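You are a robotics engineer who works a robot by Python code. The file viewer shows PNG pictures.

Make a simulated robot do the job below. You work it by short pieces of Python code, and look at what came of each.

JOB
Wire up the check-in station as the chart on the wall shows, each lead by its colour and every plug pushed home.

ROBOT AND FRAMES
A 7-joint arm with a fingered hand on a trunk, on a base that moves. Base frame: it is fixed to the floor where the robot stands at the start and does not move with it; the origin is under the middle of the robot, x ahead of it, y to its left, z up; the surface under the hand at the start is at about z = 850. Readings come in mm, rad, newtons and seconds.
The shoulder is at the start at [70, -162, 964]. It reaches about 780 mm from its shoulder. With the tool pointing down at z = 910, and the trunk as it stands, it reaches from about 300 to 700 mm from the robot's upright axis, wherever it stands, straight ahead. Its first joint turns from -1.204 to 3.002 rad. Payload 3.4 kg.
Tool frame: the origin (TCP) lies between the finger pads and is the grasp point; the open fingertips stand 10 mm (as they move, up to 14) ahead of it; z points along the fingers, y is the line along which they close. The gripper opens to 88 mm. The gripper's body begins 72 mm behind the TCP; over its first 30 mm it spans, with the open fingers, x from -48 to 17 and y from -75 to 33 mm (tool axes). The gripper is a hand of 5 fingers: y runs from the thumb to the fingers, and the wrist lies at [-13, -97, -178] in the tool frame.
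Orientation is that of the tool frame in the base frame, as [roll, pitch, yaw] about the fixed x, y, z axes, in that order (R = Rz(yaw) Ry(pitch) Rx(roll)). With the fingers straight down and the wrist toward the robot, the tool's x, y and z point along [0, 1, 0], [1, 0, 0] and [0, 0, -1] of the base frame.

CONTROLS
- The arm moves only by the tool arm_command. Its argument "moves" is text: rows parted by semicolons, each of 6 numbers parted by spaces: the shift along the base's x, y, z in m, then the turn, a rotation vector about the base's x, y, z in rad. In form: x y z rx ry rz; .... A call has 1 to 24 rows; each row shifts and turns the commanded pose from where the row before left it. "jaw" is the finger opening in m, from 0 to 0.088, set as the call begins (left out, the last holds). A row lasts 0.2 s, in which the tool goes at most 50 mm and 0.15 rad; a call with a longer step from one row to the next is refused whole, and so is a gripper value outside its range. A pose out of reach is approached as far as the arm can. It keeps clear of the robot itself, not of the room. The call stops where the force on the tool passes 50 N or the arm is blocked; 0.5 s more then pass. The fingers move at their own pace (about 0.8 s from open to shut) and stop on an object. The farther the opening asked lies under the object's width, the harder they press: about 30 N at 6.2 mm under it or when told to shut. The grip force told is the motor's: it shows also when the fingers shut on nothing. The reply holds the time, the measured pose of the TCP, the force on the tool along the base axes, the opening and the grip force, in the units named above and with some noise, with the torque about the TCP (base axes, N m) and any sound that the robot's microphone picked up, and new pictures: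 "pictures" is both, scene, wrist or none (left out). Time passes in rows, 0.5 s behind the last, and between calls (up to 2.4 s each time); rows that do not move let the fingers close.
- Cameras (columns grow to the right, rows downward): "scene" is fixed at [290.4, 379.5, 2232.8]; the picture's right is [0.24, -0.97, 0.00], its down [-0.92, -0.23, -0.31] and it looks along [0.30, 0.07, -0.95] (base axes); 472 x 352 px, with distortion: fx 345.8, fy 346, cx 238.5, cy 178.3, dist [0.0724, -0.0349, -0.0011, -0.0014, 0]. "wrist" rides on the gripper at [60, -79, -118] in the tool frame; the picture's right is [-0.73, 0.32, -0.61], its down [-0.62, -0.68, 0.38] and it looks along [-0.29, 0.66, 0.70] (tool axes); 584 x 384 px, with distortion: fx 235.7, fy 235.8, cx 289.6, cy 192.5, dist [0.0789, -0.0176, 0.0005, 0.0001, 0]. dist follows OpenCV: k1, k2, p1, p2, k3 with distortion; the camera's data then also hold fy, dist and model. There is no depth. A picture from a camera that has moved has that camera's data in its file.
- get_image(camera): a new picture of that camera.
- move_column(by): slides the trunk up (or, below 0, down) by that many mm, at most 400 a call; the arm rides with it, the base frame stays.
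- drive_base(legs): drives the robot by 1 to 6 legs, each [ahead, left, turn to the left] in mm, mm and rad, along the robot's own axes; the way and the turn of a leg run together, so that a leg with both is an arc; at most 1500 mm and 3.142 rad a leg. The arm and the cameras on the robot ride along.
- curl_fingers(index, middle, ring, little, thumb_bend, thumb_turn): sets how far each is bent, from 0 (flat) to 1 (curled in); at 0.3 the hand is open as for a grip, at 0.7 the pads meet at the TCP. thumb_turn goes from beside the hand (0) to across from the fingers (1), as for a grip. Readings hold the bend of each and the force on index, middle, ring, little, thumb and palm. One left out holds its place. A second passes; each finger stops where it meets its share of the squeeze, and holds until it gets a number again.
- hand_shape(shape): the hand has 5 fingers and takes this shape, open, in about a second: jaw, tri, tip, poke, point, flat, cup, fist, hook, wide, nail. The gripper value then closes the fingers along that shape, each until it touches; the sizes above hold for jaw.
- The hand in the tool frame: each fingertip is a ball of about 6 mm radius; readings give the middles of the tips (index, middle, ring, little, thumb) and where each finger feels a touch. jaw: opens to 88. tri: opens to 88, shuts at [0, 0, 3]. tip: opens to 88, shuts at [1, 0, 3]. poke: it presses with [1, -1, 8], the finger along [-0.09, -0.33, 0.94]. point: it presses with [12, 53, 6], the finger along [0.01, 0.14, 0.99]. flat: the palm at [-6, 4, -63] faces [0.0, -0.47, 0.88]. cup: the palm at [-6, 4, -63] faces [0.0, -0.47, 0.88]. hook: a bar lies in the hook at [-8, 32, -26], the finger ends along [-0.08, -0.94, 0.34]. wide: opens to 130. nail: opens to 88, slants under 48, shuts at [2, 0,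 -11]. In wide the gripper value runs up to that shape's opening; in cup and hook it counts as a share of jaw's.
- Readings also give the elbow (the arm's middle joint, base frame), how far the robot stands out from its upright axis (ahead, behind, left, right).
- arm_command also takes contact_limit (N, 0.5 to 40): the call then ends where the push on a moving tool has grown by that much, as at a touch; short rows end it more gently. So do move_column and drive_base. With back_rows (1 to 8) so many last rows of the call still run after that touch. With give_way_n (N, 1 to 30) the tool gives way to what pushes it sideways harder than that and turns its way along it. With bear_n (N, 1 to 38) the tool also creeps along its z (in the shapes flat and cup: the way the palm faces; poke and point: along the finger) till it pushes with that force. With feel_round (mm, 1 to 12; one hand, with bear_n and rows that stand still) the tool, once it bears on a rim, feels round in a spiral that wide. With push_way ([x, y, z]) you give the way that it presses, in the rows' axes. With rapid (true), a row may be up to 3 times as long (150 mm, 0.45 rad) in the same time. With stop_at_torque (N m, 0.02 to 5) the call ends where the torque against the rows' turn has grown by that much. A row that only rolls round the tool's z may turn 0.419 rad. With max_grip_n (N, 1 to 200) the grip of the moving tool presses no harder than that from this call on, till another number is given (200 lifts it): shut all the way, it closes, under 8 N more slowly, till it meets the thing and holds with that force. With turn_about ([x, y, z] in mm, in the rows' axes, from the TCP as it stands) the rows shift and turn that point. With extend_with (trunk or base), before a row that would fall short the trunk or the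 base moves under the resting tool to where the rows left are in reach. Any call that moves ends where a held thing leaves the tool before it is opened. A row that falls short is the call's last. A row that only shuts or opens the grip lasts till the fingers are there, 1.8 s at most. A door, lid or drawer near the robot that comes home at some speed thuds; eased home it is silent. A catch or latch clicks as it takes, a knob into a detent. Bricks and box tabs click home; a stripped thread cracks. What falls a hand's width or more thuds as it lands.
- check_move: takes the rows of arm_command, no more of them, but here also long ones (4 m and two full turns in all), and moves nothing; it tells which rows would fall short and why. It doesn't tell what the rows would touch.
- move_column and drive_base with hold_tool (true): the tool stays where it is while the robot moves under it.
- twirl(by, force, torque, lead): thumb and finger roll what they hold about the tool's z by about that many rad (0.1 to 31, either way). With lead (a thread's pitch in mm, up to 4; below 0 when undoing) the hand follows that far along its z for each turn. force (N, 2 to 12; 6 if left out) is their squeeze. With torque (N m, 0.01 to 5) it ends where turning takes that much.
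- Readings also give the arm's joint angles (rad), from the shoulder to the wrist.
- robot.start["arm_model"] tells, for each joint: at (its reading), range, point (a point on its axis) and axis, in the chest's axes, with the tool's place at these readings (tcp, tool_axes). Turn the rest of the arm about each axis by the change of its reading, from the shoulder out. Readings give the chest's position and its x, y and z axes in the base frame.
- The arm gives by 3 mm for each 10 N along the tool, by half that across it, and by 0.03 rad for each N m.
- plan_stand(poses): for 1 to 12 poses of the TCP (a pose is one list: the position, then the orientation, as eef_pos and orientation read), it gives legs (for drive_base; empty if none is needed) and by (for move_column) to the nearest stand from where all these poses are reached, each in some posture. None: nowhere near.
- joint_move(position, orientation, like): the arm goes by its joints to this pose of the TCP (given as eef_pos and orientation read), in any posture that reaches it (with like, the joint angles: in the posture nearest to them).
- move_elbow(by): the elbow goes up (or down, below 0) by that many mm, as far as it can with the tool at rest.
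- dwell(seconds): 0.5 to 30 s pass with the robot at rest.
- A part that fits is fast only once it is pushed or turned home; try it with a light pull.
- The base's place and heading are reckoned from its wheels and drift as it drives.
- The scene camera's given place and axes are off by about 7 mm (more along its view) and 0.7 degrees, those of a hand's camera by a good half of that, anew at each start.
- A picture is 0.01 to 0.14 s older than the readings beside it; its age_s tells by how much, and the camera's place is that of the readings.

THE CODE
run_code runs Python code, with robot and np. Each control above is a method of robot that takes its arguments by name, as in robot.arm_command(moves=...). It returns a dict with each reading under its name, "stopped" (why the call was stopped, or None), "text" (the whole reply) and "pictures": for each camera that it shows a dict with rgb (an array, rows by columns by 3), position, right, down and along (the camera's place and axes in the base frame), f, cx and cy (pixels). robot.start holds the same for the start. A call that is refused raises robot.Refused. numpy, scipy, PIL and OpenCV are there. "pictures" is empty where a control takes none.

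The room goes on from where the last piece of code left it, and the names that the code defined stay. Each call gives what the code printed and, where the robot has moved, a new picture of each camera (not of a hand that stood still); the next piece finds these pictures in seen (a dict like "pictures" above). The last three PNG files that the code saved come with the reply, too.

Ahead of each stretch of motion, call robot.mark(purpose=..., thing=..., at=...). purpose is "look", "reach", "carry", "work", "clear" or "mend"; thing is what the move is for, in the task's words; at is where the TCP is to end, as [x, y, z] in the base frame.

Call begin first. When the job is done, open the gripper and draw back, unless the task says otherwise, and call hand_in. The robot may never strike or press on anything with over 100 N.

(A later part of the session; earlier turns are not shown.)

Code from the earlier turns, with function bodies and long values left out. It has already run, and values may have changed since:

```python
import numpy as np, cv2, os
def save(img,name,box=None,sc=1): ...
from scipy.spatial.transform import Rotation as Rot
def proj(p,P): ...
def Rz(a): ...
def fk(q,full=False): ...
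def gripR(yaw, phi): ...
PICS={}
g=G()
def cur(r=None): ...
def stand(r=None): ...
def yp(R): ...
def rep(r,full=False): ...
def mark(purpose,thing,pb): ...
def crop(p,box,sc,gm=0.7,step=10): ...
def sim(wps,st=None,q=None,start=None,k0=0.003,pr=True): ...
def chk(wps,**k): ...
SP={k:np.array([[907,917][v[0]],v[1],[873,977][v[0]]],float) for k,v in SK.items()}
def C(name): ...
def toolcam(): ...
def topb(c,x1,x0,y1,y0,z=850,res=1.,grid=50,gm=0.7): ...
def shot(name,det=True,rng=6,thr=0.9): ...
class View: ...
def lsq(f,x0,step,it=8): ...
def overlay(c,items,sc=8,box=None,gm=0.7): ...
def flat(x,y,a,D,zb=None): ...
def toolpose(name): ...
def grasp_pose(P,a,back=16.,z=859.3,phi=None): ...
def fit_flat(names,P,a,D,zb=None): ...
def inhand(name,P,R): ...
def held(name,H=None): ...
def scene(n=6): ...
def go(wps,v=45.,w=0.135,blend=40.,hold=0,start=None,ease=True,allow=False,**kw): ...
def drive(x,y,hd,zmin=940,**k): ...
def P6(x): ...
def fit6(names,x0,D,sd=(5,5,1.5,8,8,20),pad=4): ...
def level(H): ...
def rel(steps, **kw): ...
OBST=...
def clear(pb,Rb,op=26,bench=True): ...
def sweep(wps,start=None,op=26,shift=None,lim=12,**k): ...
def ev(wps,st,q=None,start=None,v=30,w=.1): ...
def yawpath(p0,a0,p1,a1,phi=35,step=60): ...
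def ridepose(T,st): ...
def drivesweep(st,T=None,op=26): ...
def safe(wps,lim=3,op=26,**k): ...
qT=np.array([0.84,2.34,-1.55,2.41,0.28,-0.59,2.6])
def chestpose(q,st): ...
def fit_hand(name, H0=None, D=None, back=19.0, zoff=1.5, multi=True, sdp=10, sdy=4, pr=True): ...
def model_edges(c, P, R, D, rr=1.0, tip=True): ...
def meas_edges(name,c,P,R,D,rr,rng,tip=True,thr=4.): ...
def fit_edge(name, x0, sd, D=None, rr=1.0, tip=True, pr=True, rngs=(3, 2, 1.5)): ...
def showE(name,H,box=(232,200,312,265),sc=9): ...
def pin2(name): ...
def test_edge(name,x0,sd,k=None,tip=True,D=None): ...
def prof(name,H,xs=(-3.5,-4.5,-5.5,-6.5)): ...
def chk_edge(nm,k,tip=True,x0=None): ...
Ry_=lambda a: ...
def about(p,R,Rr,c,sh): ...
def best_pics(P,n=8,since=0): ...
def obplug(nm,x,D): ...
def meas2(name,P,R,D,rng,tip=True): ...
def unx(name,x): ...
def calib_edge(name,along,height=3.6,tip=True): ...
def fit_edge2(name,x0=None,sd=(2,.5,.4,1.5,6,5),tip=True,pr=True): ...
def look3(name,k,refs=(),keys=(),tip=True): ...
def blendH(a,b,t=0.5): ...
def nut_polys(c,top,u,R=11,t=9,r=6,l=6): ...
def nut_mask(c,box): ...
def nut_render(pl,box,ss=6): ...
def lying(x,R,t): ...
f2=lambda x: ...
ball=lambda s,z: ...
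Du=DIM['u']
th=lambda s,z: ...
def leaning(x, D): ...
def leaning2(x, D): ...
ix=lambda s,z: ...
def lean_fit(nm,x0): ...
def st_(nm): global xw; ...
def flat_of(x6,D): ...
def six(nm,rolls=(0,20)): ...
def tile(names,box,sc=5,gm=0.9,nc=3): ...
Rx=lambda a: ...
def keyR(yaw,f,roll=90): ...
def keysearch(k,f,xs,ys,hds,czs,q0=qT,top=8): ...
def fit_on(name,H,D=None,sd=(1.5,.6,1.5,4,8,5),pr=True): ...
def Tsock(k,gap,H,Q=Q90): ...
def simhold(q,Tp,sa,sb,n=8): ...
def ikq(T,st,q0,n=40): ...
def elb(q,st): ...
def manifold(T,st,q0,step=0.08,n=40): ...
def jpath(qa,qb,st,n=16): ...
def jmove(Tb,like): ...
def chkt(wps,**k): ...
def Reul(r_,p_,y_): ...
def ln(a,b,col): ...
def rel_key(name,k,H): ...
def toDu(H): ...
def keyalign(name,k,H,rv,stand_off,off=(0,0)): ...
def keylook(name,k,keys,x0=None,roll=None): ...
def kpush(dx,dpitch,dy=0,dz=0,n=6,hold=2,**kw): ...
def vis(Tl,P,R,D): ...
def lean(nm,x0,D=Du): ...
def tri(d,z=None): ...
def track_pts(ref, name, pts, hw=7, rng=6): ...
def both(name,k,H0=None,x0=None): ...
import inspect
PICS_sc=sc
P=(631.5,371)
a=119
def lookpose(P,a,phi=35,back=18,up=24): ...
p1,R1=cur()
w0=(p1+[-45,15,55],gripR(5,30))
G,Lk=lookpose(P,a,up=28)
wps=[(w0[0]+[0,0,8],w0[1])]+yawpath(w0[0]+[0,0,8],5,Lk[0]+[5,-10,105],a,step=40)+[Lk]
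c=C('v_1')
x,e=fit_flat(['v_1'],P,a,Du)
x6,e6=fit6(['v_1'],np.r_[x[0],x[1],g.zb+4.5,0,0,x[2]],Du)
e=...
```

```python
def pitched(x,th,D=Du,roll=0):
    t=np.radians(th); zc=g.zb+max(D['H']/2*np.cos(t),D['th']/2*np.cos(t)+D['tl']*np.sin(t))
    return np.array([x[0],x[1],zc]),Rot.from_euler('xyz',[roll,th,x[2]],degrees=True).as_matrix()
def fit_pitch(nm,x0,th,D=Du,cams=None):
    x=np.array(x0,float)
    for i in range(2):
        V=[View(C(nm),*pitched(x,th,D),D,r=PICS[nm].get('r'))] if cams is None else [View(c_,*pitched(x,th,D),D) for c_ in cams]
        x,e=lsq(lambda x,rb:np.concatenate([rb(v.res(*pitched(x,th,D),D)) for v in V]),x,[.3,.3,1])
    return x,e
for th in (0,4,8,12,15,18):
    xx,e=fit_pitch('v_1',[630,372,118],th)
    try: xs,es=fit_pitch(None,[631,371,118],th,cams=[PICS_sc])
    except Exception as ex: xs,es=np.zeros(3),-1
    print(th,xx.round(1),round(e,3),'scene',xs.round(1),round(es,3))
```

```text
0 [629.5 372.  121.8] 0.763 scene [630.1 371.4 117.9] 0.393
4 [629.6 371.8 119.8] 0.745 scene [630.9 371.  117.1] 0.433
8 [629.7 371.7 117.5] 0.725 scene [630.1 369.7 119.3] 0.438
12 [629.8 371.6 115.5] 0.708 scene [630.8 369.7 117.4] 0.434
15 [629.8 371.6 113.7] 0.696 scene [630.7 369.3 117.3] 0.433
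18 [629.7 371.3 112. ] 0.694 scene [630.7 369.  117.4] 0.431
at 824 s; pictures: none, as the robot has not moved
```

```python
sc=scene(8); save(topb(sc,960,640,320,-120,res=0.35,z=910),'a.png')
print({k:v.round(1).tolist() for k,v in SP.items()})
for k in ('camb','camhead','signp','scanner','printer','shelf','p_cam'): print(k,[np.round(o,1).tolist() for o in OBST[k][:2]])
```

```text
{'PU19': [905.1, 355.1, 875.6], 'PU12': [905.1, 303.0, 875.6], 'PU5': [905.1, 251.2, 875.6], 'cPOW': [905.1, 138.6, 875.6], 'cVID': [905.1, 84.7, 875.6], 'USB1': [905.1, 30.7, 875.6], 'USB2': [905.1, -23.0, 875.6], 'USB3': [905.1, -77.0, 875.6], 'cLAN': [905.1, -131.0, 875.6], 'LAN1': [905.1, -274.4, 875.6], 'LAN2': [905.1, -330.3, 875.6], 'LAN3': [905.1, -385.9, 875.6], 'sPOW': [921.1, 313.7, 971.4], 'sVID': [921.1, 242.1, 971.4], 'scPOW': [921.1, 110.6, 971.4], 'scLAN': [921.1, 56.6, 971.4], 'cam': [921.1, -56.1, 971.4], 'sign': [921.1, -190.7, 971.4], 'prUSB': [921.1, -334.4, 971.4], 'prLAN': [921.1, -406.2, 971.4]}
camb [[980.0, -56.0, 981.0], [60.0, 33.0, 32.0]]
camhead [[960.0, -55.0, 1050.0], [25.0, 30.0, 40.0]]
signp [[980.0, -190.5, 981.0], [60.0, 54.5, 32.0]]
scanner [[980.0, 84.0, 981.0], [60.0, 55.0, 32.0]]
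printer [[980.5, -370.5, 1005.5], [59.5, 74.5, 56.5]]
shelf [[979.5, -42.5, 943.5], [70.5, 437.5, 5.5]]
p_cam [[900.1, -56.1, 971.4], [21.0, 9.0, 6.0]]
at 824 s; pictures: a.png
```

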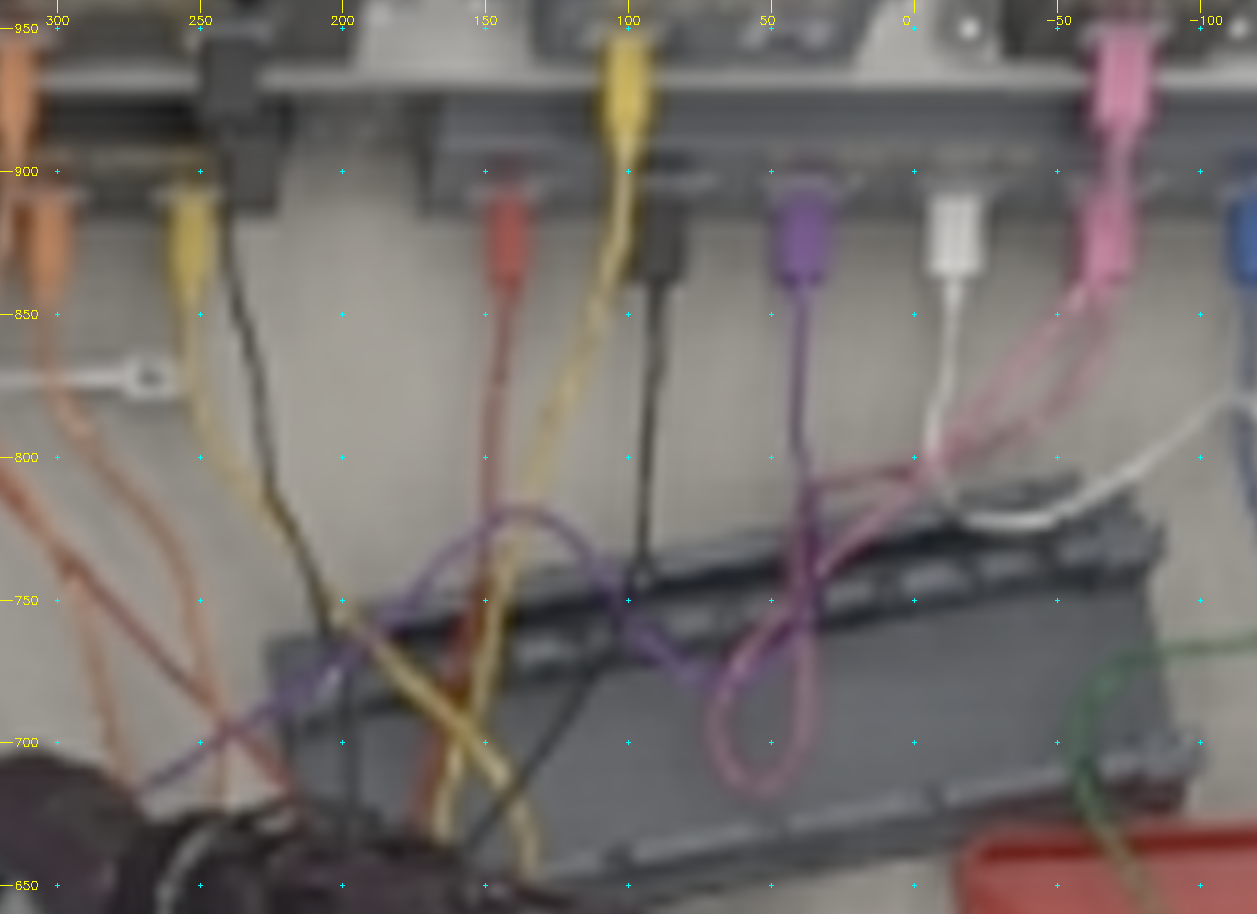

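```python
k='sign'
for st in [(183,204,36,1230),(183,204,36,1193),(183,160,42,1230),(183,129,48,1280),(186,240,36,1193),(186,260,30,1193)]:
    out=[]
    for tilt in (22,28,35,42,48):
        T=(SP[k]+[-19,0,1],gripR(-3,tilt)); s=chestpose(qT,st)
        wps=[(T[0]+[-70,20,80],T[1]),(T[0]+[-25,0,5],T[1]),T]
        o=ev(wps,st,q=qT,start=s); 
        el=fk(o[-1][3],True)[2][3]@Rz(np.radians(st[2])).T+[st[0],st[1],st[3]]
        out.append('%d: e%.0f m%.2f q4 %.2f ely %d'%(tilt,max(a[0] for a in o),min(a[1] for a in o[1:]) if len(o)>1 else -1,o[-1][3][3],el[1]))
    print(st,out)
for tilt in (22,28,35,42,48):
    d=clear(SP[k]+[-19,0,1],gripR(-3,tilt),14); print(tilt,{a:round(float(v[0])) for a,v in d.items() if v[0]<30})
```

```text
(183, 204, 36, 1230) ['22: e0 m0.13 q4 0.83 ely -75', '28: e0 m0.17 q4 0.97 ely -95', '35: e0 m0.20 q4 1.09 ely -106', '42: e0 m0.20 q4 1.17 ely -113', '48: e0 m0.01 q4 1.22 ely -116']
(183, 204, 36, 1193) ['22: e1 m0.16 q4 0.89 ely -65', '28: e0 m0.13 q4 1.02 ely -100', '35: e0 m0.20 q4 1.14 ely -114', '42: e0 m0.20 q4 1.23 ely -121', '48: e0 m0.11 q4 1.29 ely -125']
(183, 160, 42, 1230) ['22: e0 m0.16 q4 1.01 ely -114', '28: e0 m0.17 q4 1.12 ely -123', '35: e0 m0.16 q4 1.22 ely -131', '42: e0 m0.08 q4 1.30 ely -137', '48: e20 m0.00 q4 1.49 ely -156']
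(183, 129, 48, 1280) ['22: e0 m0.20 q4 1.00 ely -110', '28: e0 m0.19 q4 1.10 ely -118', '35: e0 m0.08 q4 1.20 ely -125', '42: e31 m0.00 q4 1.42 ely -149', '48: e48 m0.00 q4 1.45 ely -162']
(186, 240, 36, 1193) ['22: e7 m0.12 q4 0.75 ely -42', '28: e0 m0.25 q4 0.91 ely -68', '35: e0 m0.34 q4 1.04 ely -81', '42: e0 m0.31 q4 1.14 ely -89', '48: e0 m0.14 q4 1.20 ely -93']
(186, 260, 30, 1193) ['22: e51 m0.00 q4 0.61 ely -12', '28: e0 m0.11 q4 0.78 ely -40', '35: e0 m0.25 q4 0.94 ely -67', '42: e0 m0.29 q4 1.05 ely -81', '48: e0 m0.26 q4 1.11 ely -86']
22 {'shelf': 15, 'camhead': 15, 'signp': 10}
28 {'shelf': 15, 'camhead': 24, 'signp': 9}
35 {'shelf': 15, 'signp': 9}
42 {'shelf': 15, 'signp': 9}
48 {'shelf': 15, 'signp': 9}
at 824 s; pictures: none, as the robot has not moved
```

```python
xx,e=fit_pitch('v_1',[630,372,116],11); Pp,Rp=pitched(xx,11); print(xx.round(1))
G=grasp_pose([xx[0],xx[1],0],xx[2],18,861.5,29); t0=toolpose('v_1'); print(sweep([G],op=30,start=t0))
mark('reach','purple lead, second plug',G[0])
r=go([(G[0]+[0,0,11]+(t0[0]-G[0])*[0.1,0.1,0],G[1]),G],v=13,blend=8,start=t0,hold=1,pictures='none')
print(r['finger forces'],r.get('touch'))
shot('v_2',det=False); c=C('v_2')
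for th in (4,8,12,15,18):
    x2,e=fit_pitch('v_2',xx,th); print(th,x2.round(1),round(e,3))
x6,e6=fit6(['v_1','v_2'],np.r_[Pp,0,11,xx[2]],Du); print(x6.round(1),e6)
P_,R_=P6(x6); p_,Rt=toolpose('v_2'); ft=np.array(g.r['fingertips']); print('index',(R_.T@(p_+Rt@ft[0]-P_)).round(1),'thumb',(R_.T@(p_+Rt@ft[4]-P_)).round(1))
save(overlay(c,[(P_,R_,Du)]),'a.png')
```

```text
[629.8 371.6 116. ]
   clearance: all over 12
18.189805432590276
t 825.2 tcp [637.3 354.6 860.7] yaw/tilt/roll [116.3, 29.1, 0.0] F [-0.8 -0.4  0.6] w 30.4 gf 0.1 q [ 1.28  1.8  -2.09  2.12  0.47 -0.09  1.46] stop: None
     joints allow a turn about the tool's z of: [2.967, -6.283]
     stops so far: 1, the hardest at 54 N
[0.1, 0.0, 0.0, 0.0, 0.0, 0.0] None
4 [629.2 371.  120.2] 0.756
8 [629.3 370.8 117.8] 0.75
12 [629.4 370.7 115.3] 0.749
15 [629.5 370.6 113.2] 0.748
18 [629.2 370.3 111.4] 0.752
[630.5 371.9 853.5  -1.3  14.9 113.1] 0.7481028754529276
index [-16.3 -21.5  -0.4] thumb [-19.8  22.6  -0.2]
at 825 s; pictures: scene, wrist, a.png
```

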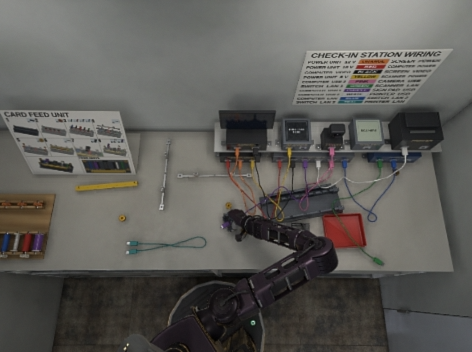

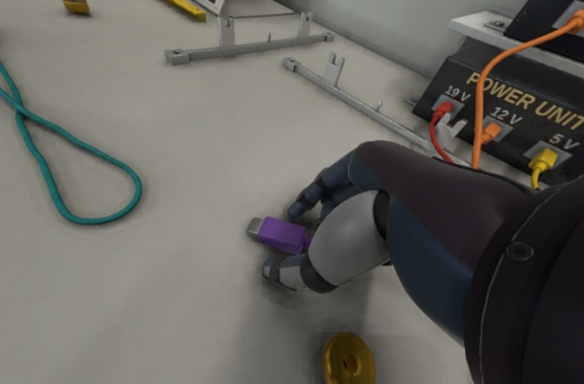

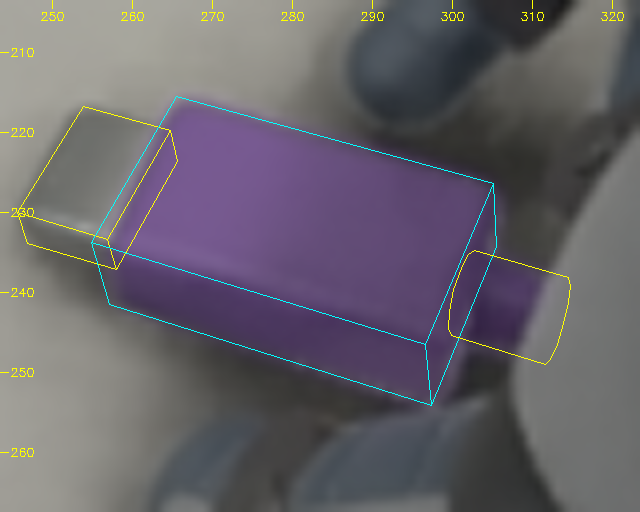

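```python
rel([(0,0,1.2)],pictures='none')
r=rep(robot.arm_command(moves='0 0 0 0 0 0',jaw=0.0,max_grip_n=14,pictures='none')); print('   ',r['finger forces'],r['fingertips'][0],r['fingertips'][4])
g.D=Du; g.n=14; shot('v_3',det=False)
x3,e=fit_pitch('v_3',[629.4,370.7,115.5],12); print(x3.round(1),e)
H=inhand('v_3',*pitched(x3,12)); H=fit_hand('v_3',H,multi=False,sdp=3); g.H=g.H0=level(H)
print(Rot.from_matrix(held('v_3',H)[1]).as_euler('xyz',degrees=True).round(1),held('v_3',H)[0].round(1))
save(overlay(C('v_3'),[held('v_3',H)+(Du,)]),'a.png')
import types
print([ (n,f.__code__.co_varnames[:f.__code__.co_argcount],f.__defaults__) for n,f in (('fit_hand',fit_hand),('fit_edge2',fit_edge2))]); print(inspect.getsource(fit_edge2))
```

```text
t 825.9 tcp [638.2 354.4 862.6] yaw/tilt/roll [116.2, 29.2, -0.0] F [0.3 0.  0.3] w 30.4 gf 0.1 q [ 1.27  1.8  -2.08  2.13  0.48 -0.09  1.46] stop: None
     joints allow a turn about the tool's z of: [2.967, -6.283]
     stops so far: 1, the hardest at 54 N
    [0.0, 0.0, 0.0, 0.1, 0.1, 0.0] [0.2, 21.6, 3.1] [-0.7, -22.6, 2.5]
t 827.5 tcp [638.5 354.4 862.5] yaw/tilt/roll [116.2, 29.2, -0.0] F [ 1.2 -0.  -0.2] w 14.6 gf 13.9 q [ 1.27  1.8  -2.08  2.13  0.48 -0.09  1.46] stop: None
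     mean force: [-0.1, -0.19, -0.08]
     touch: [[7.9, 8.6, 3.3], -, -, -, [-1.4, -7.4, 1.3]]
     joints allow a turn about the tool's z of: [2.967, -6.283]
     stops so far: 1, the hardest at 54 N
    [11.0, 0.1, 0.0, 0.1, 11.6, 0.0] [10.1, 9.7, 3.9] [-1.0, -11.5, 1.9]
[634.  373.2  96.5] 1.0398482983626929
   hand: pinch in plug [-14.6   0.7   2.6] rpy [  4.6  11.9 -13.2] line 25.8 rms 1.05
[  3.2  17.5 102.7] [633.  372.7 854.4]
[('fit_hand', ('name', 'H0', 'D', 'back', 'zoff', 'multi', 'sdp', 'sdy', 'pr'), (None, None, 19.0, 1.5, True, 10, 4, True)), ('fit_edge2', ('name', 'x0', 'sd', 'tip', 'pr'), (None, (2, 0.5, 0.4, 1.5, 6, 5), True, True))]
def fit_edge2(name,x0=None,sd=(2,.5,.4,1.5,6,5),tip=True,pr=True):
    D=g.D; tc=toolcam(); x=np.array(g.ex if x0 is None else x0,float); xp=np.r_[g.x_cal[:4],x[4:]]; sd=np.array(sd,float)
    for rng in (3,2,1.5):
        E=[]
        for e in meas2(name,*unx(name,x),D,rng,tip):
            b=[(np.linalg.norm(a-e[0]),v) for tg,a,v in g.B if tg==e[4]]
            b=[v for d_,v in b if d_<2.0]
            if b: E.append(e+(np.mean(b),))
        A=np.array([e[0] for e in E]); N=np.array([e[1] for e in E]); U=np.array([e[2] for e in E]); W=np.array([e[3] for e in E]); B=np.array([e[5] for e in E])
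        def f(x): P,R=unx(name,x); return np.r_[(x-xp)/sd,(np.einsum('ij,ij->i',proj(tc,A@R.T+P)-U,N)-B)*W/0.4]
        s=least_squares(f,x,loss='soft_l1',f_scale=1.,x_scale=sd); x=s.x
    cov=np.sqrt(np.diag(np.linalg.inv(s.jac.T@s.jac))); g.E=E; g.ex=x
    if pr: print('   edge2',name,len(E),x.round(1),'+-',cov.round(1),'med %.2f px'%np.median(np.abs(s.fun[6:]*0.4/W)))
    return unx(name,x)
at 828 s; pictures: scene, wrist, a.png
```

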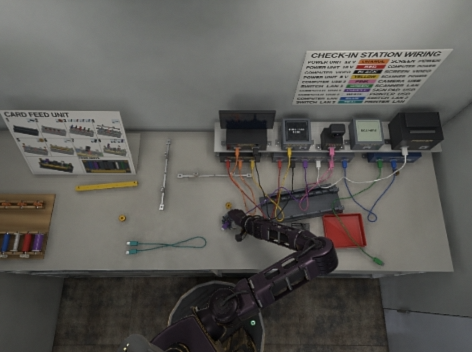

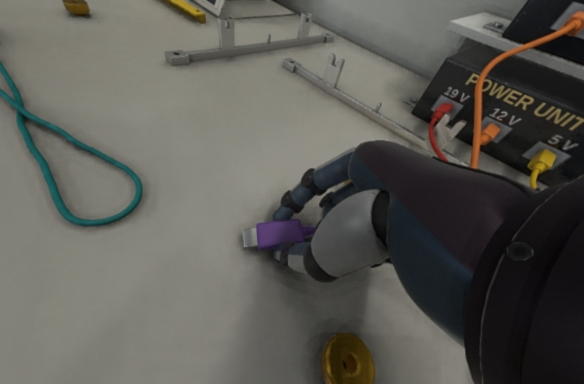

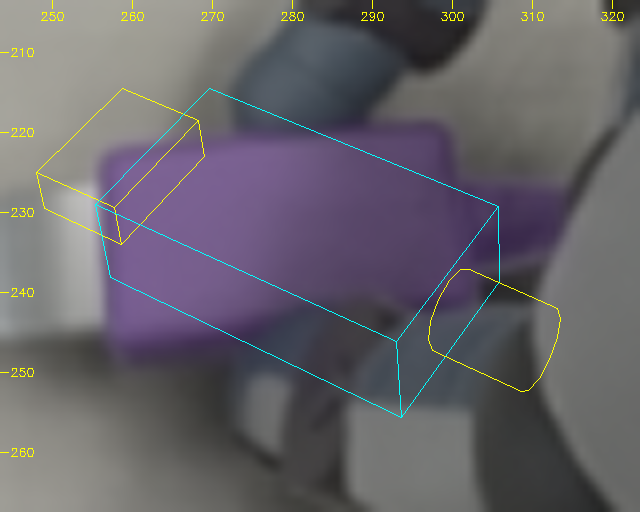

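```python
best=[]
for ro in (0,-15,-30):
  for ya in (135,145):
    x6,e6=fit6(['v_3'],np.r_[626,368,857,ro,12,ya],Du,sd=(5,5,3,15,12,20)); best.append((e6,x6)); print(x6.round(1),round(e6,3))
x6=min(best,key=lambda a:a[0])[1]; P_,R_=P6(x6); p_,Rt=toolpose('v_3'); ft=np.array(g.r['fingertips']); print('index',(R_.T@(p_+Rt@ft[0]-P_)).round(1),'thumb',(R_.T@(p_+Rt@ft[4]-P_)).round(1))
box=(232,200,320,270)
save(np.hstack([overlay(C('v_3'),[(P_,R_,Du)],box=box,sc=9),crop(C('v_3'),box,9)]),'a.png')
```

```text
[623.4 373.3 853.  -24.1 -29.6 158.1] 0.837
[627.8 368.7 853.1  -7.3  55.9 134.5] 0.796
[628.1 369.1 852.8 -40.8  52.  107.6] 0.698
[626.1 370.6 851.7 -17.   14.9 138. ] 0.935
[627.4 368.2 855.1 -46.9  52.7 103.4] 0.687
[627.9 368.8 853.7 -43.9  50.8 105.8] 0.696
index [ -8.  -11.7  -8.5] thumb [-14.3  11.2  -4.9]
at 828 s; pictures: a.png
```

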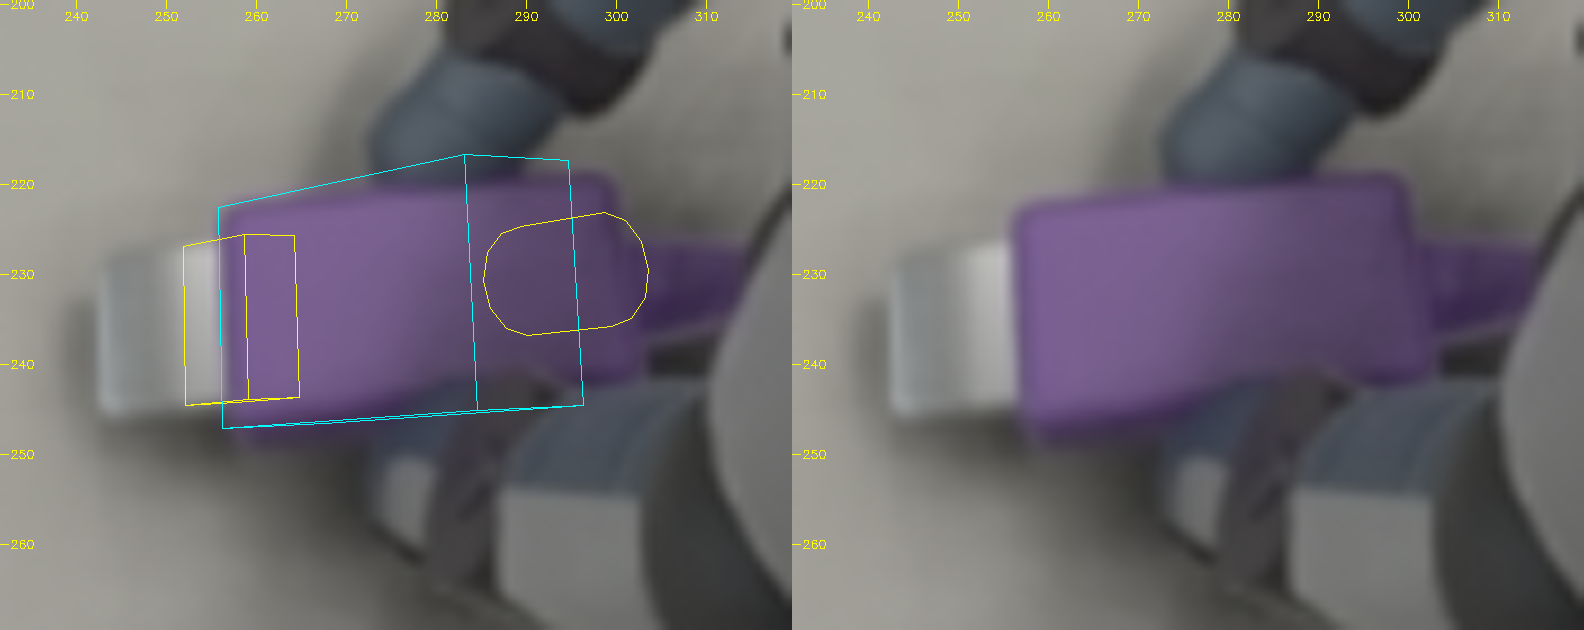

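```python
mark('mend','purple lead, second plug: crooked pinch, grip anew',cur()[0])
r=rep(robot.arm_command(moves='0 0 0 0 0 0',jaw=0.032,pictures='none')); print('   ',r['finger forces'],r['fingertips'][0],r['fingertips'][4])
shot('v_4',det=False); c=C('v_4')
for th in (4,8,12,15):
    x2,e=fit_pitch('v_4',[629.4,370.7,118],th); print(th,x2.round(1),round(e,3))
x2,e=fit_pitch('v_4',[629.4,370.7,118],12)
save(np.hstack([overlay(c,[pitched(x2,12)+(Du,)],box=box,sc=9),crop(c,box,9)]),'a.png')
```

```text
t 828.7 tcp [638.4 354.5 862.4] yaw/tilt/roll [116.2, 29.2, -0.0] F [-0.7  0.5 -0.1] w 33.1 gf 0.0 q [ 1.27  1.8  -2.08  2.13  0.48 -0.09  1.46] stop: None
     mean force: [-0.24, -0.24, 0.16]
     joints allow a turn about the tool's z of: [2.967, -6.283]
     stops so far: 1, the hardest at 54 N
    [0.1, 0.0, 0.1, 0.0, 0.0, 0.1] [-0.2, 22.4, 3.3] [-0.5, -23.0, 1.7]
4 [627.8 369.4 122.6] 0.803
8 [628.  369.1 120.2] 0.803
12 [628.1 368.9 117.8] 0.809
15 [628.2 368.7 116.1] 0.814
at 829 s; pictures: scene, wrist, a.png
```

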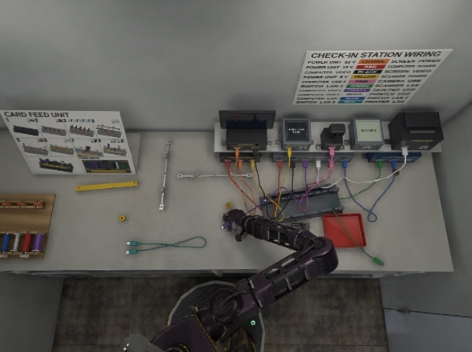

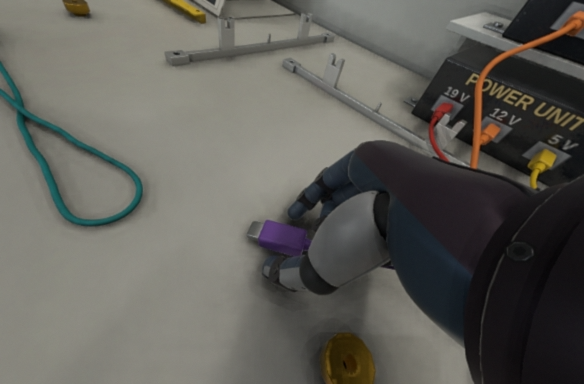

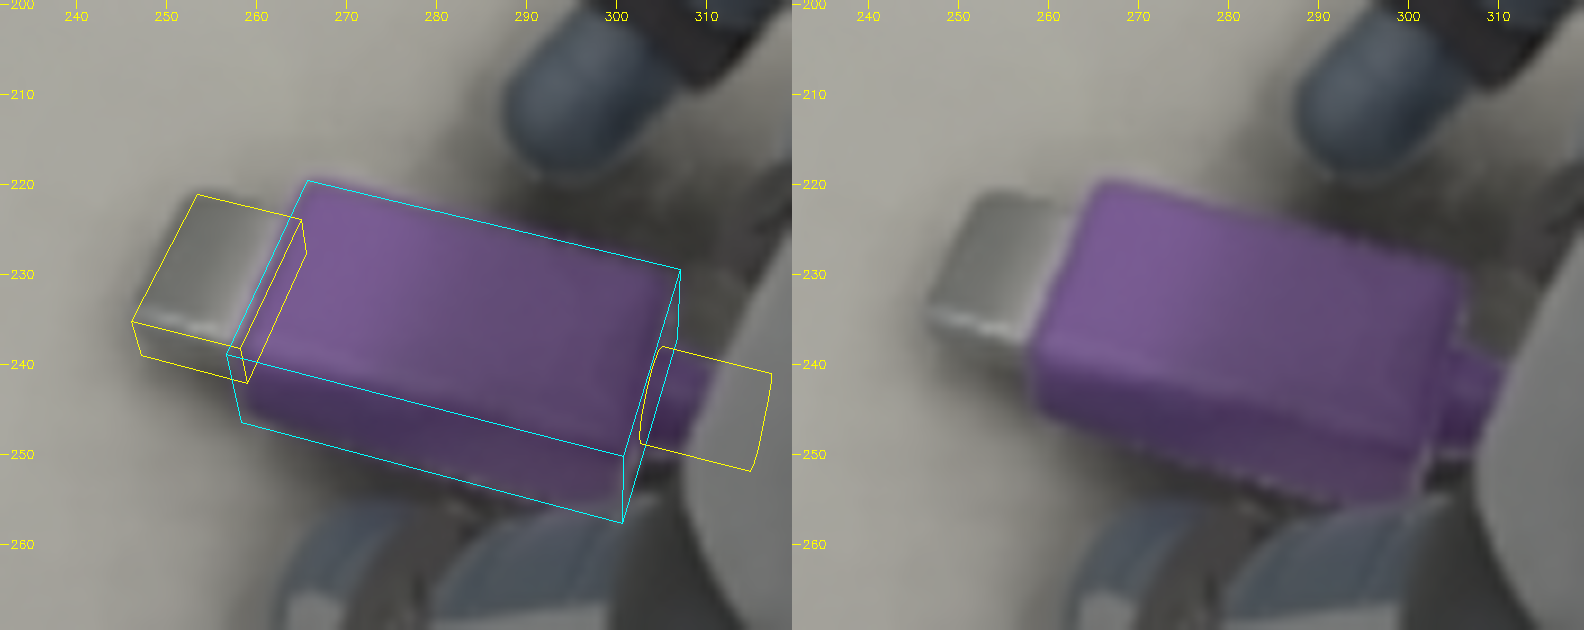

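```python
x2,e=fit_pitch('v_4',[628,369,120],7); Pp,Rp=pitched(x2,7); p_,Rt=toolpose('v_4'); ft=np.array(g.r['fingertips'])
i_,t_=Rp.T@(p_+Rt@ft[0]-Pp),Rp.T@(p_+Rt@ft[4]-Pp); print(x2.round(1),'index',i_.round(1),'thumb',t_.round(1))
m_=(i_+t_)/2; d=Rp@np.array([-17.5-m_[0],-m_[1],0]); d[2]=-0.7; print(d.round(1))
rel([d],pictures='none')
r=rep(robot.arm_command(moves='0 0 0 0 0 0',jaw=0.0,max_grip_n=7,pictures='none')); print('   ',r['finger forces'],r['fingertips'][0],r['fingertips'][4])
shot('v_5',det=False); c=C('v_5')
x3,e=fit_pitch('v_5',x2,7); print(x3.round(1),e)
save(np.hstack([overlay(c,[pitched(x3,7)+(Du,)],box=box,sc=9),crop(c,box,9)]),'a.png')
```

```text
[627.9 369.2 120.7] index [-17.8 -23.6   0.8] thumb [-15.5  21.7   2.4]
[-0.4 -1.2 -0.7]
t 829.4 tcp [636.  352.9 860.5] yaw/tilt/roll [116.2, 29.2, -0.0] F [-0.5 -0.7 -0.7] w 33.2 gf 0.0 q [ 1.28  1.8  -2.09  2.12  0.47 -0.09  1.46] stop: None
     joints allow a turn about the tool's z of: [2.967, -6.283]
     stops so far: 1, the hardest at 54 N
    [0.1, 0.1, 0.0, 0.1, 0.1, 0.0] [-0.2, 22.4, 3.3] [-0.5, -23.0, 1.7]
t 831.2 tcp [636.2 353.1 860.8] yaw/tilt/roll [116.2, 29.2, -0.0] F [-0.3 -0.5  0. ] w 13.4 gf 7.3 q [ 1.28  1.8  -2.09  2.12  0.47 -0.09  1.46] stop: None
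     mean force: [-0.15, 0.01, 0.07]
     touch: [[1.8, 6.3, 3.6], -, -, -, [0.9, -9.9, 2.0]]
     joints allow a turn about the tool's z of: [2.967, -6.283]
     stops so far: 1, the hardest at 54 N
    [5.5, 0.0, 0.0, 0.0, 5.6, 0.1] [2.1, 10.5, 3.1] [-0.1, -15.3, 2.1]
[624.8 368.9 122.2] 0.8337301739782501
at 831 s; pictures: scene, wrist, a.png
```

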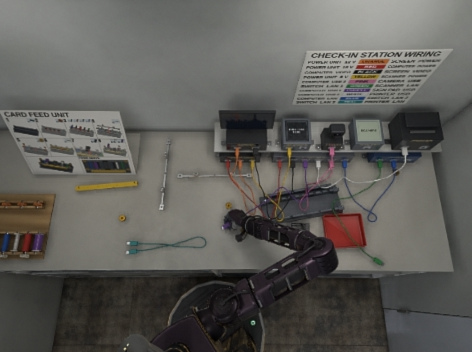

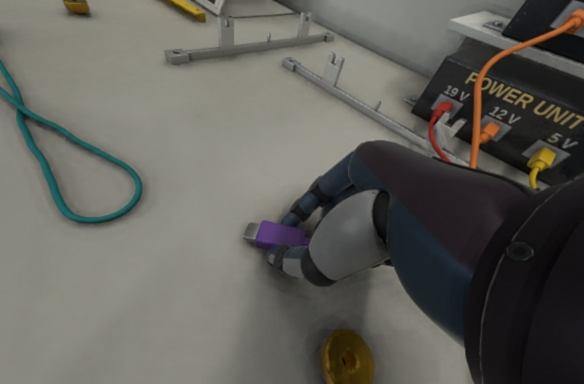

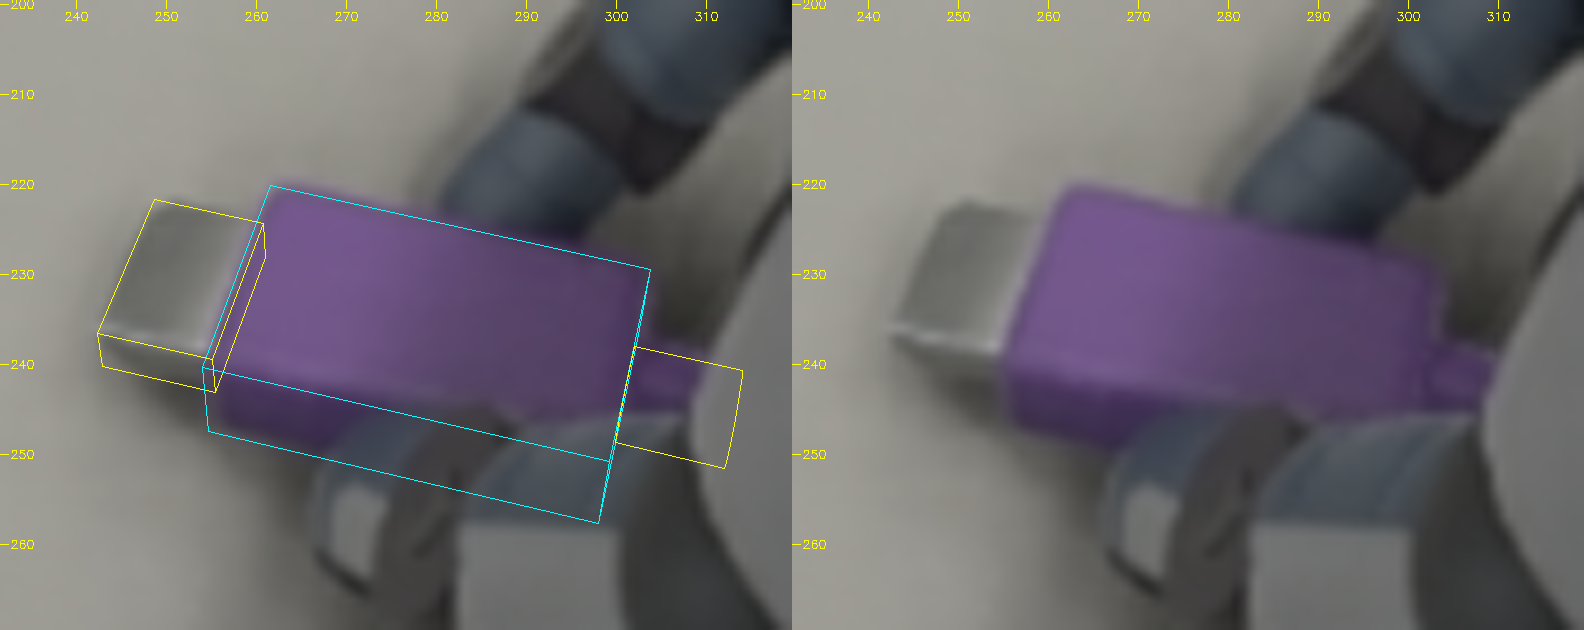

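```python
r=rep(robot.arm_command(moves='0 0 0 0 0 0',jaw=0.0,max_grip_n=11,pictures='none')); print('   ',r['finger forces'],r['fingertips'][0],r['fingertips'][4])
shot('v_6',det=False); c=C('v_6')
x3,e=fit_pitch('v_6',x3,7); print(x3.round(1),e)
H=inhand('v_6',*pitched(x3,7)); H=fit_hand('v_6',H,multi=False,sdp=3); g.H=g.H0=level(H)
print(Rot.from_matrix(held('v_6',H)[1]).as_euler('xyz',degrees=True).round(1),held('v_6',H)[0].round(1))
save(np.hstack([overlay(c,[held('v_6',H)+(Du,)],box=box,sc=9),crop(c,box,9)]),'a.png')
```

```text
t 831.9 tcp [636.2 353.1 860.8] yaw/tilt/roll [116.2, 29.2, -0.0] F [-0.2  0.  -0.1] w 11.2 gf 10.6 q [ 1.28  1.8  -2.09  2.12  0.47 -0.09  1.46] stop: None
     mean force: [0.27, -0.01, -0.12]
     touch: [[1.2, 7.6, 3.2], -, -, -, [1.0, -9.8, 2.6]]
     joints allow a turn about the tool's z of: [2.967, -6.283]
     stops so far: 1, the hardest at 54 N
    [10.1, 0.1, 0.0, 0.0, 10.2, 0.0] [0.8, 10.2, 4.0] [-0.4, -14.0, 1.7]
[625.4 369.1 121.4] 0.8514939332336879
   hand: pinch in plug [-17.8  -0.2   1.4] rpy [-1.9  2.3  5. ] line 5.4 rms 0.87
[ -1.4   8.1 121.3] [626.  369.6 854.5]
at 832 s; pictures: scene, wrist, a.png
```

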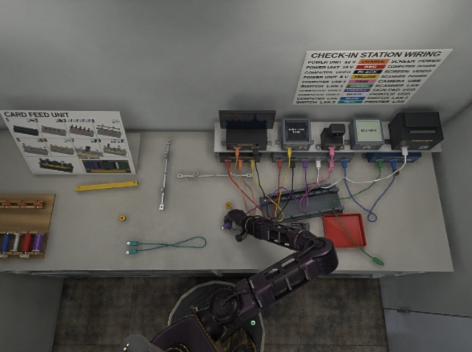

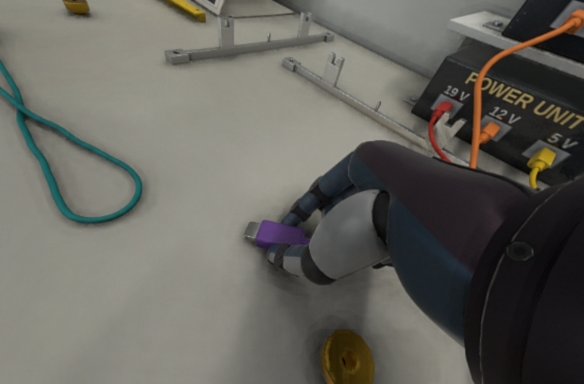

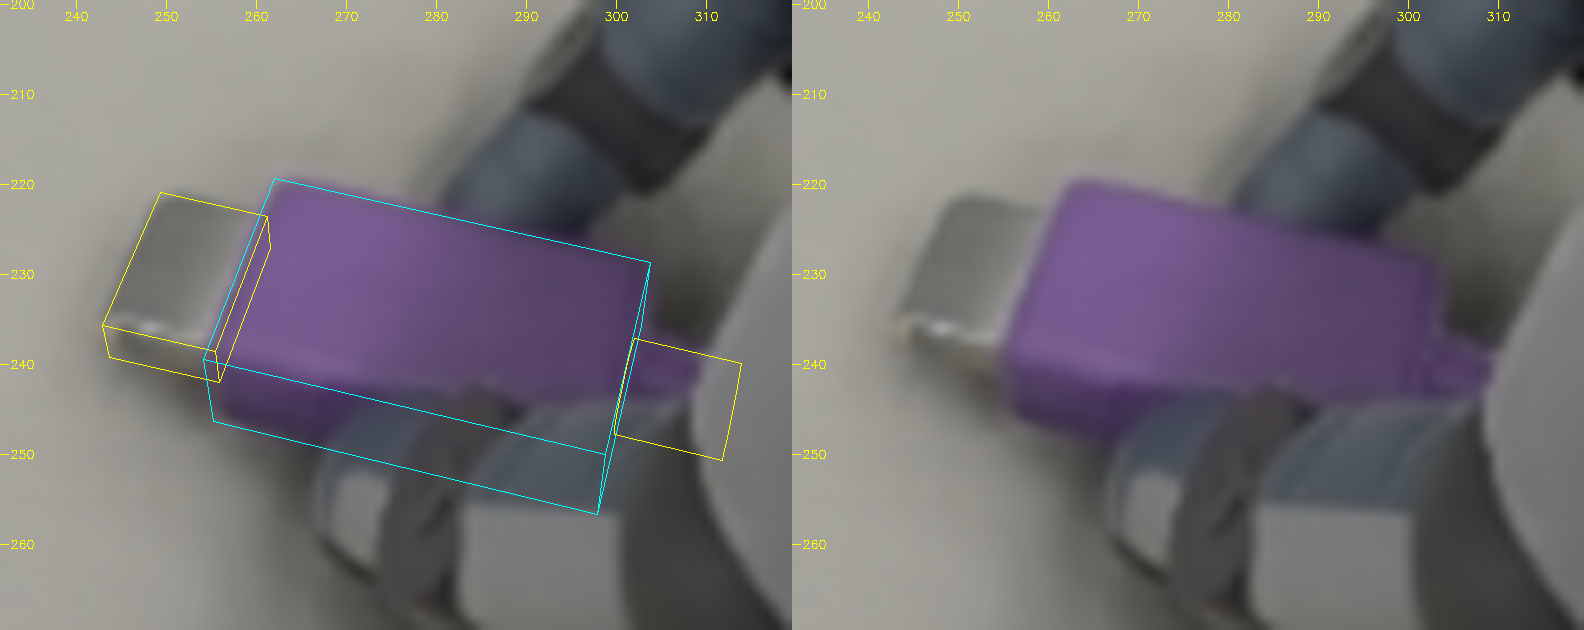

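```python
def calib_edge2(name,x0,tip=True):
    H=fit_edge(name,x0,[2,1,.05,.05,.05,4],tip=tip); tc=toolcam()
    g.B=[(e[4],e[0],float((proj(tc,H[0]+H[1]@e[0])[0]-e[2])@e[1])) for e in g.E]; g.x_cal=g.ex.copy(); return H
He=calib_edge2('v_6',[-17.8,-0.2,1.5,-0.5,2.0,5]); save(showE('v_6',He),'a.png')
p1,R1=cur()
st2=(186,238,36.5,stand()[3])
Tn=(np.array([790,-185,1055.]),gripR(-2,35)); Tb=ridepose(Tn,st2); print(Tb[0].round(),yp(Tb[1]))
wps=[(p1+[2,-4,45],R1),(np.array([665,290,990.]),gripR(100,32)),(np.array([700,200,1050.]),gripR(68,34)),(np.array([745,100,1062.]),gripR(32,35)),Tb]
sim(wps); sweep(wps,op=14,lim=30); print(chk(wps)); drivesweep(st2,Tb,op=14)
```

```text
edge v_6 42 [-18.1   0.4   1.5  -0.5   2.    2.9] +- [0.1 0.2 0.1 0.1 0.1 0.9] med 0.23 px
[ 793.   10. 1055.] (np.float64(-1.8), np.float64(35.0), np.float64(-0.0))
   [638. 349. 906.] err 0.0 marg 0.32 [ 0.8   1.89 -1.59  2.19  0.62 -0.03  1.41] elbow [ 479.   70. 1238.] low 1191.0
   [665. 290. 990.] err 0.0 marg 0.29 [ 0.61  2.19 -1.39  2.22  0.79  0.1   1.59] elbow [ 429.   77. 1322.] low 1238.0
   [ 700.  200. 1050.] err 0.0 marg 0.18 [ 0.82  2.39 -1.41  2.21  0.99 -0.18  1.78] elbow [ 359.   69. 1334.] low 1322.0
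   [ 745.  100. 1062.] err 0.0 marg 0.18 [ 1.06  2.3  -1.4   2.08  0.88 -0.76  2.16] elbow [ 361.   48. 1284.] low 1284.0
   [ 793.   10. 1055.] err 0.0 marg 0.25 [ 1.    2.04 -1.3   1.72  0.88 -1.17  2.46] elbow [ 435.   56. 1260.] low 1260.0
   clearance: {'nut2': (20, 9, [636.0, 353.0, 861.0]), 'nut3': (25, 18, [636.0, 353.0, 861.0])}
every row is in reach
   drive: clearance (107, 'p_cam', 16, [792.0, -65.0, 1055.0]) base x max 187 hand [[793.0, 10.0, 1055.0], [791.0, -95.0, 1055.0], [790.0, -185.0, 1055.0]]
at 832 s; pictures: scene, wrist, a.png
```

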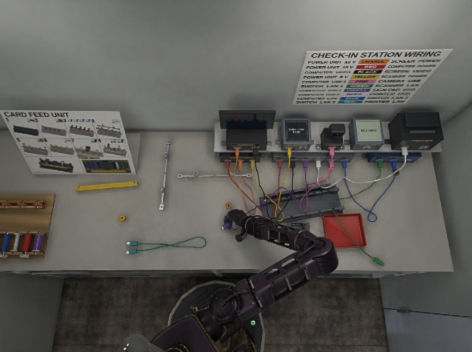

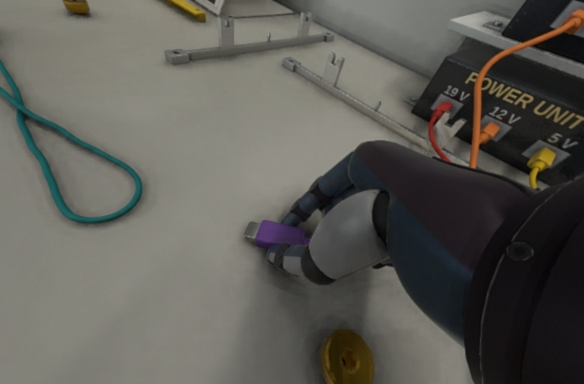

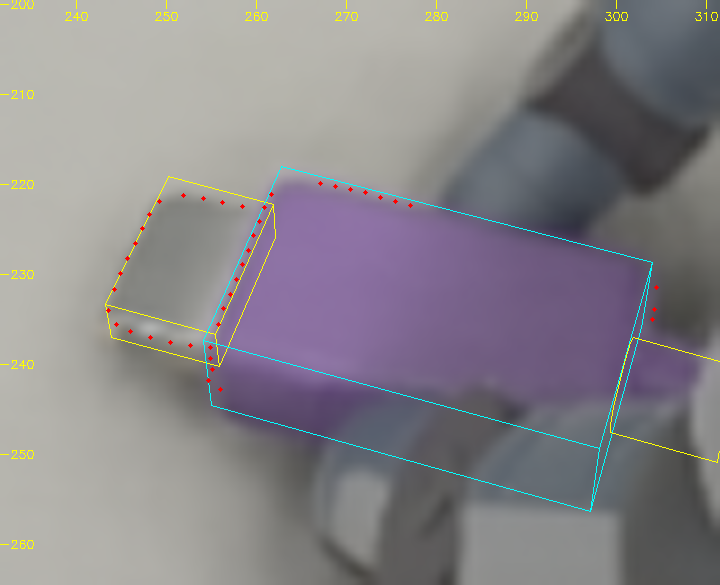

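```python
def calib_edge2(name,x0,tip=True):
    H=fit_edge(name,x0,[.3,.03,.03,.05,.05,.1],tip=tip); tc=toolcam()
    g.B=[(e[4],e[0],float((proj(tc,H[0]+H[1]@e[0])[0]-e[2])@e[1])) for e in g.E]; g.x_cal=g.ex.copy(); return H
He=calib_edge2('v_6',[-17.9,-0.1,1.4,-1.5,2.3,4.8]); im0=showE('v_6',He)
mark('carry','purple plug to SIGN PAD USB',SP['sign']+[-19,0,1])
go(wps,v=38,w=0.12,jaw=0.0,max_grip_n=12,pictures='none')
print(g.r['finger forces'],g.r['fingertips'][0],g.r['fingertips'][4])
shot('v_7'); Ha=fit_hand('v_7',g.H0,multi=False); He=fit_edge2('v_7')
save(np.hstack([im0,showE('v_7',He)]),'a.png'); sc=scene(4); save(topb(sc,960,560,400,-300,res=0.6,z=900),'b.png')
```

```text
edge v_6 39 [-18.   -0.1   1.4  -1.5   2.3   4.7] +- [0.1 0.1 0.  0.1 0.1 0.2] med 0.53 px
t 836.7 tcp [ 792.9    8.9 1055.5] yaw/tilt/roll [-1.8, 34.7, -0.2] F [ 0.2  0.3 -0.6] w 11.1 gf 11.9 q [ 1.    2.04 -1.29  1.74  0.88 -1.19  2.46] stop: None
     touch: [[1.7, 6.5, 4.1], -, -, -, [0.6, -9.8, 1.7]]
     joints allow a turn about the tool's z of: [1.745, -2.967]
     stops so far: 1, the hardest at 54 N
[11.2, 0.0, 0.0, 0.1, 11.1, 0.1] [0.8, 10.2, 4.0] [1.1, -14.4, 1.8]
v_7  USB1(-2.0,1.5|0.39) USB2(-2.0,5.5|0.19) USB3(-2.0,6.0|0.22) cLAN(-1.0,-1.2|0.31) LAN1(-2.8,-0.8|0.48) LAN2(-3.8,-1.2|0.38) scLAN(-1.5,0.0|0.96) cam(-1.8,6.0|0.33) sign(-2.5,-0.2|0.93) prUSB(-3.8,-3.0|0.32) prLAN(-3.5,-0.2|0.76)
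   hand: pinch in plug [-17.1   0.6   2.3] rpy [ 0.6 -0.5  1. ] line 2.4 rms 0.92
   edge2 v_7 37 [-16.8  -0.3   1.6  -1.3  -4.5   2.6] +- [0.2 0.3 0.5 1.5 2.3 1.4] med 0.37 px
at 837 s; pictures: scene, wrist, a.png, b.png
```

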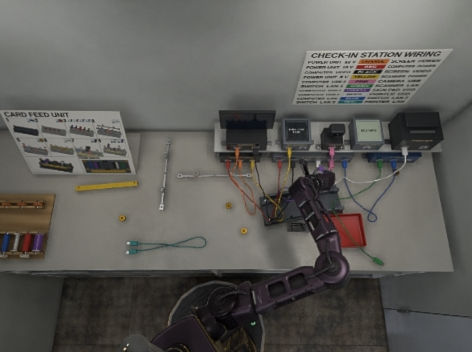

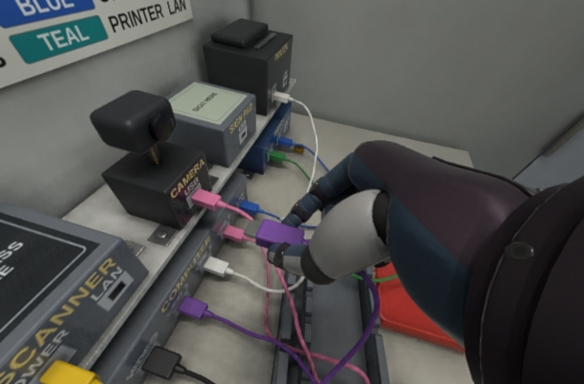

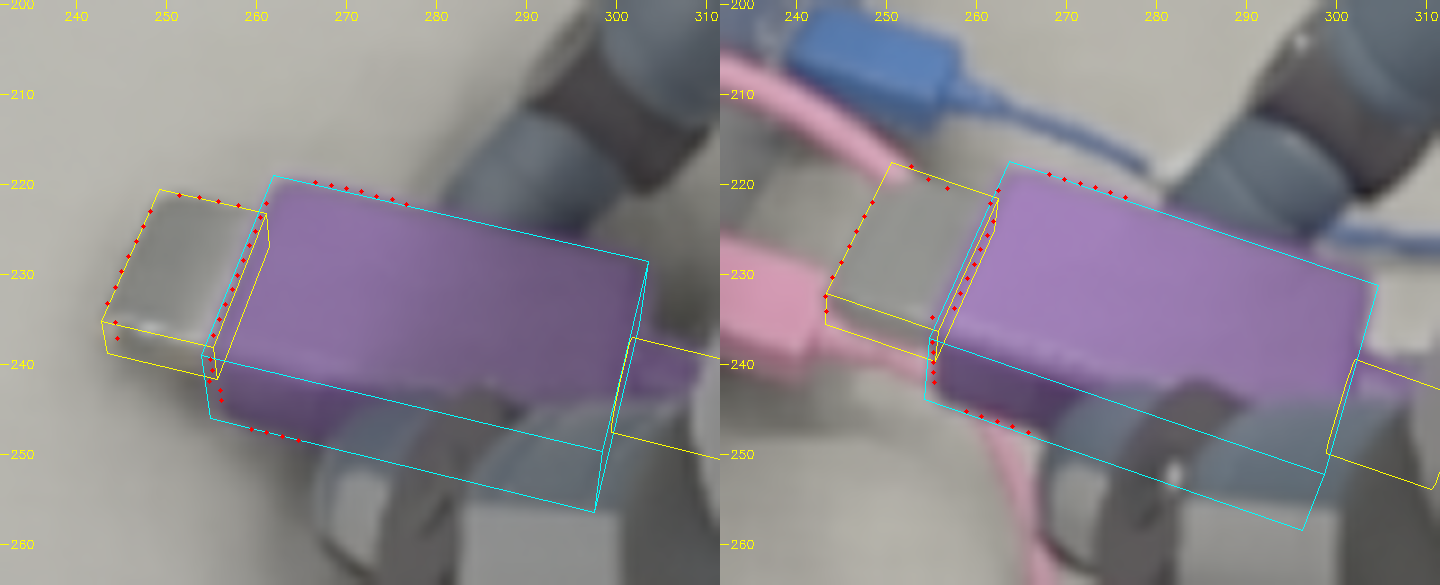

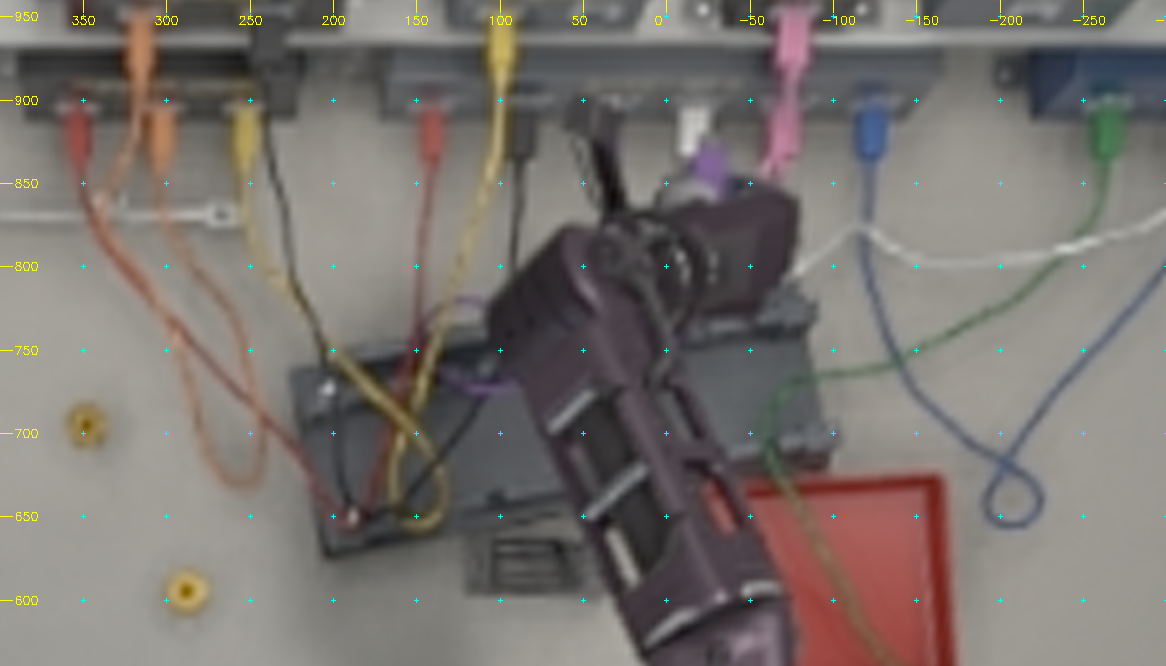

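```python
drive(*st2[:3])
shot('v_8',rng=12); 
```

```text
t 839.0 tcp [ 789.3 -184.4 1056.5] yaw/tilt/roll [-2.2, 34.7, -0.1] F [ 0.   0.7 -0.6] w 11.1 gf 12.3 q [ 1.    2.04 -1.29  1.74  0.88 -1.19  2.46] stop: None
     touch: [[0.5, 6.8, 4.5], -, -, -, [0.8, -9.5, 1.8]]
     stops so far: 1, the hardest at 54 N
   stand [ 185.4  236.9   36.6 1190.6]
v_8  cLAN(-1.8,-1.2|0.57) LAN1(-4.2,-3.2|0.59) LAN2(-5.5,-3.2|0.53) LAN3(-7.0,-4.0|0.78) sign(-2.8,-2.0|0.96) prUSB(-4.8,-6.8|0.23) prLAN(-6.5,-2.5|0.95)
at 839 s; pictures: scene, wrist
```

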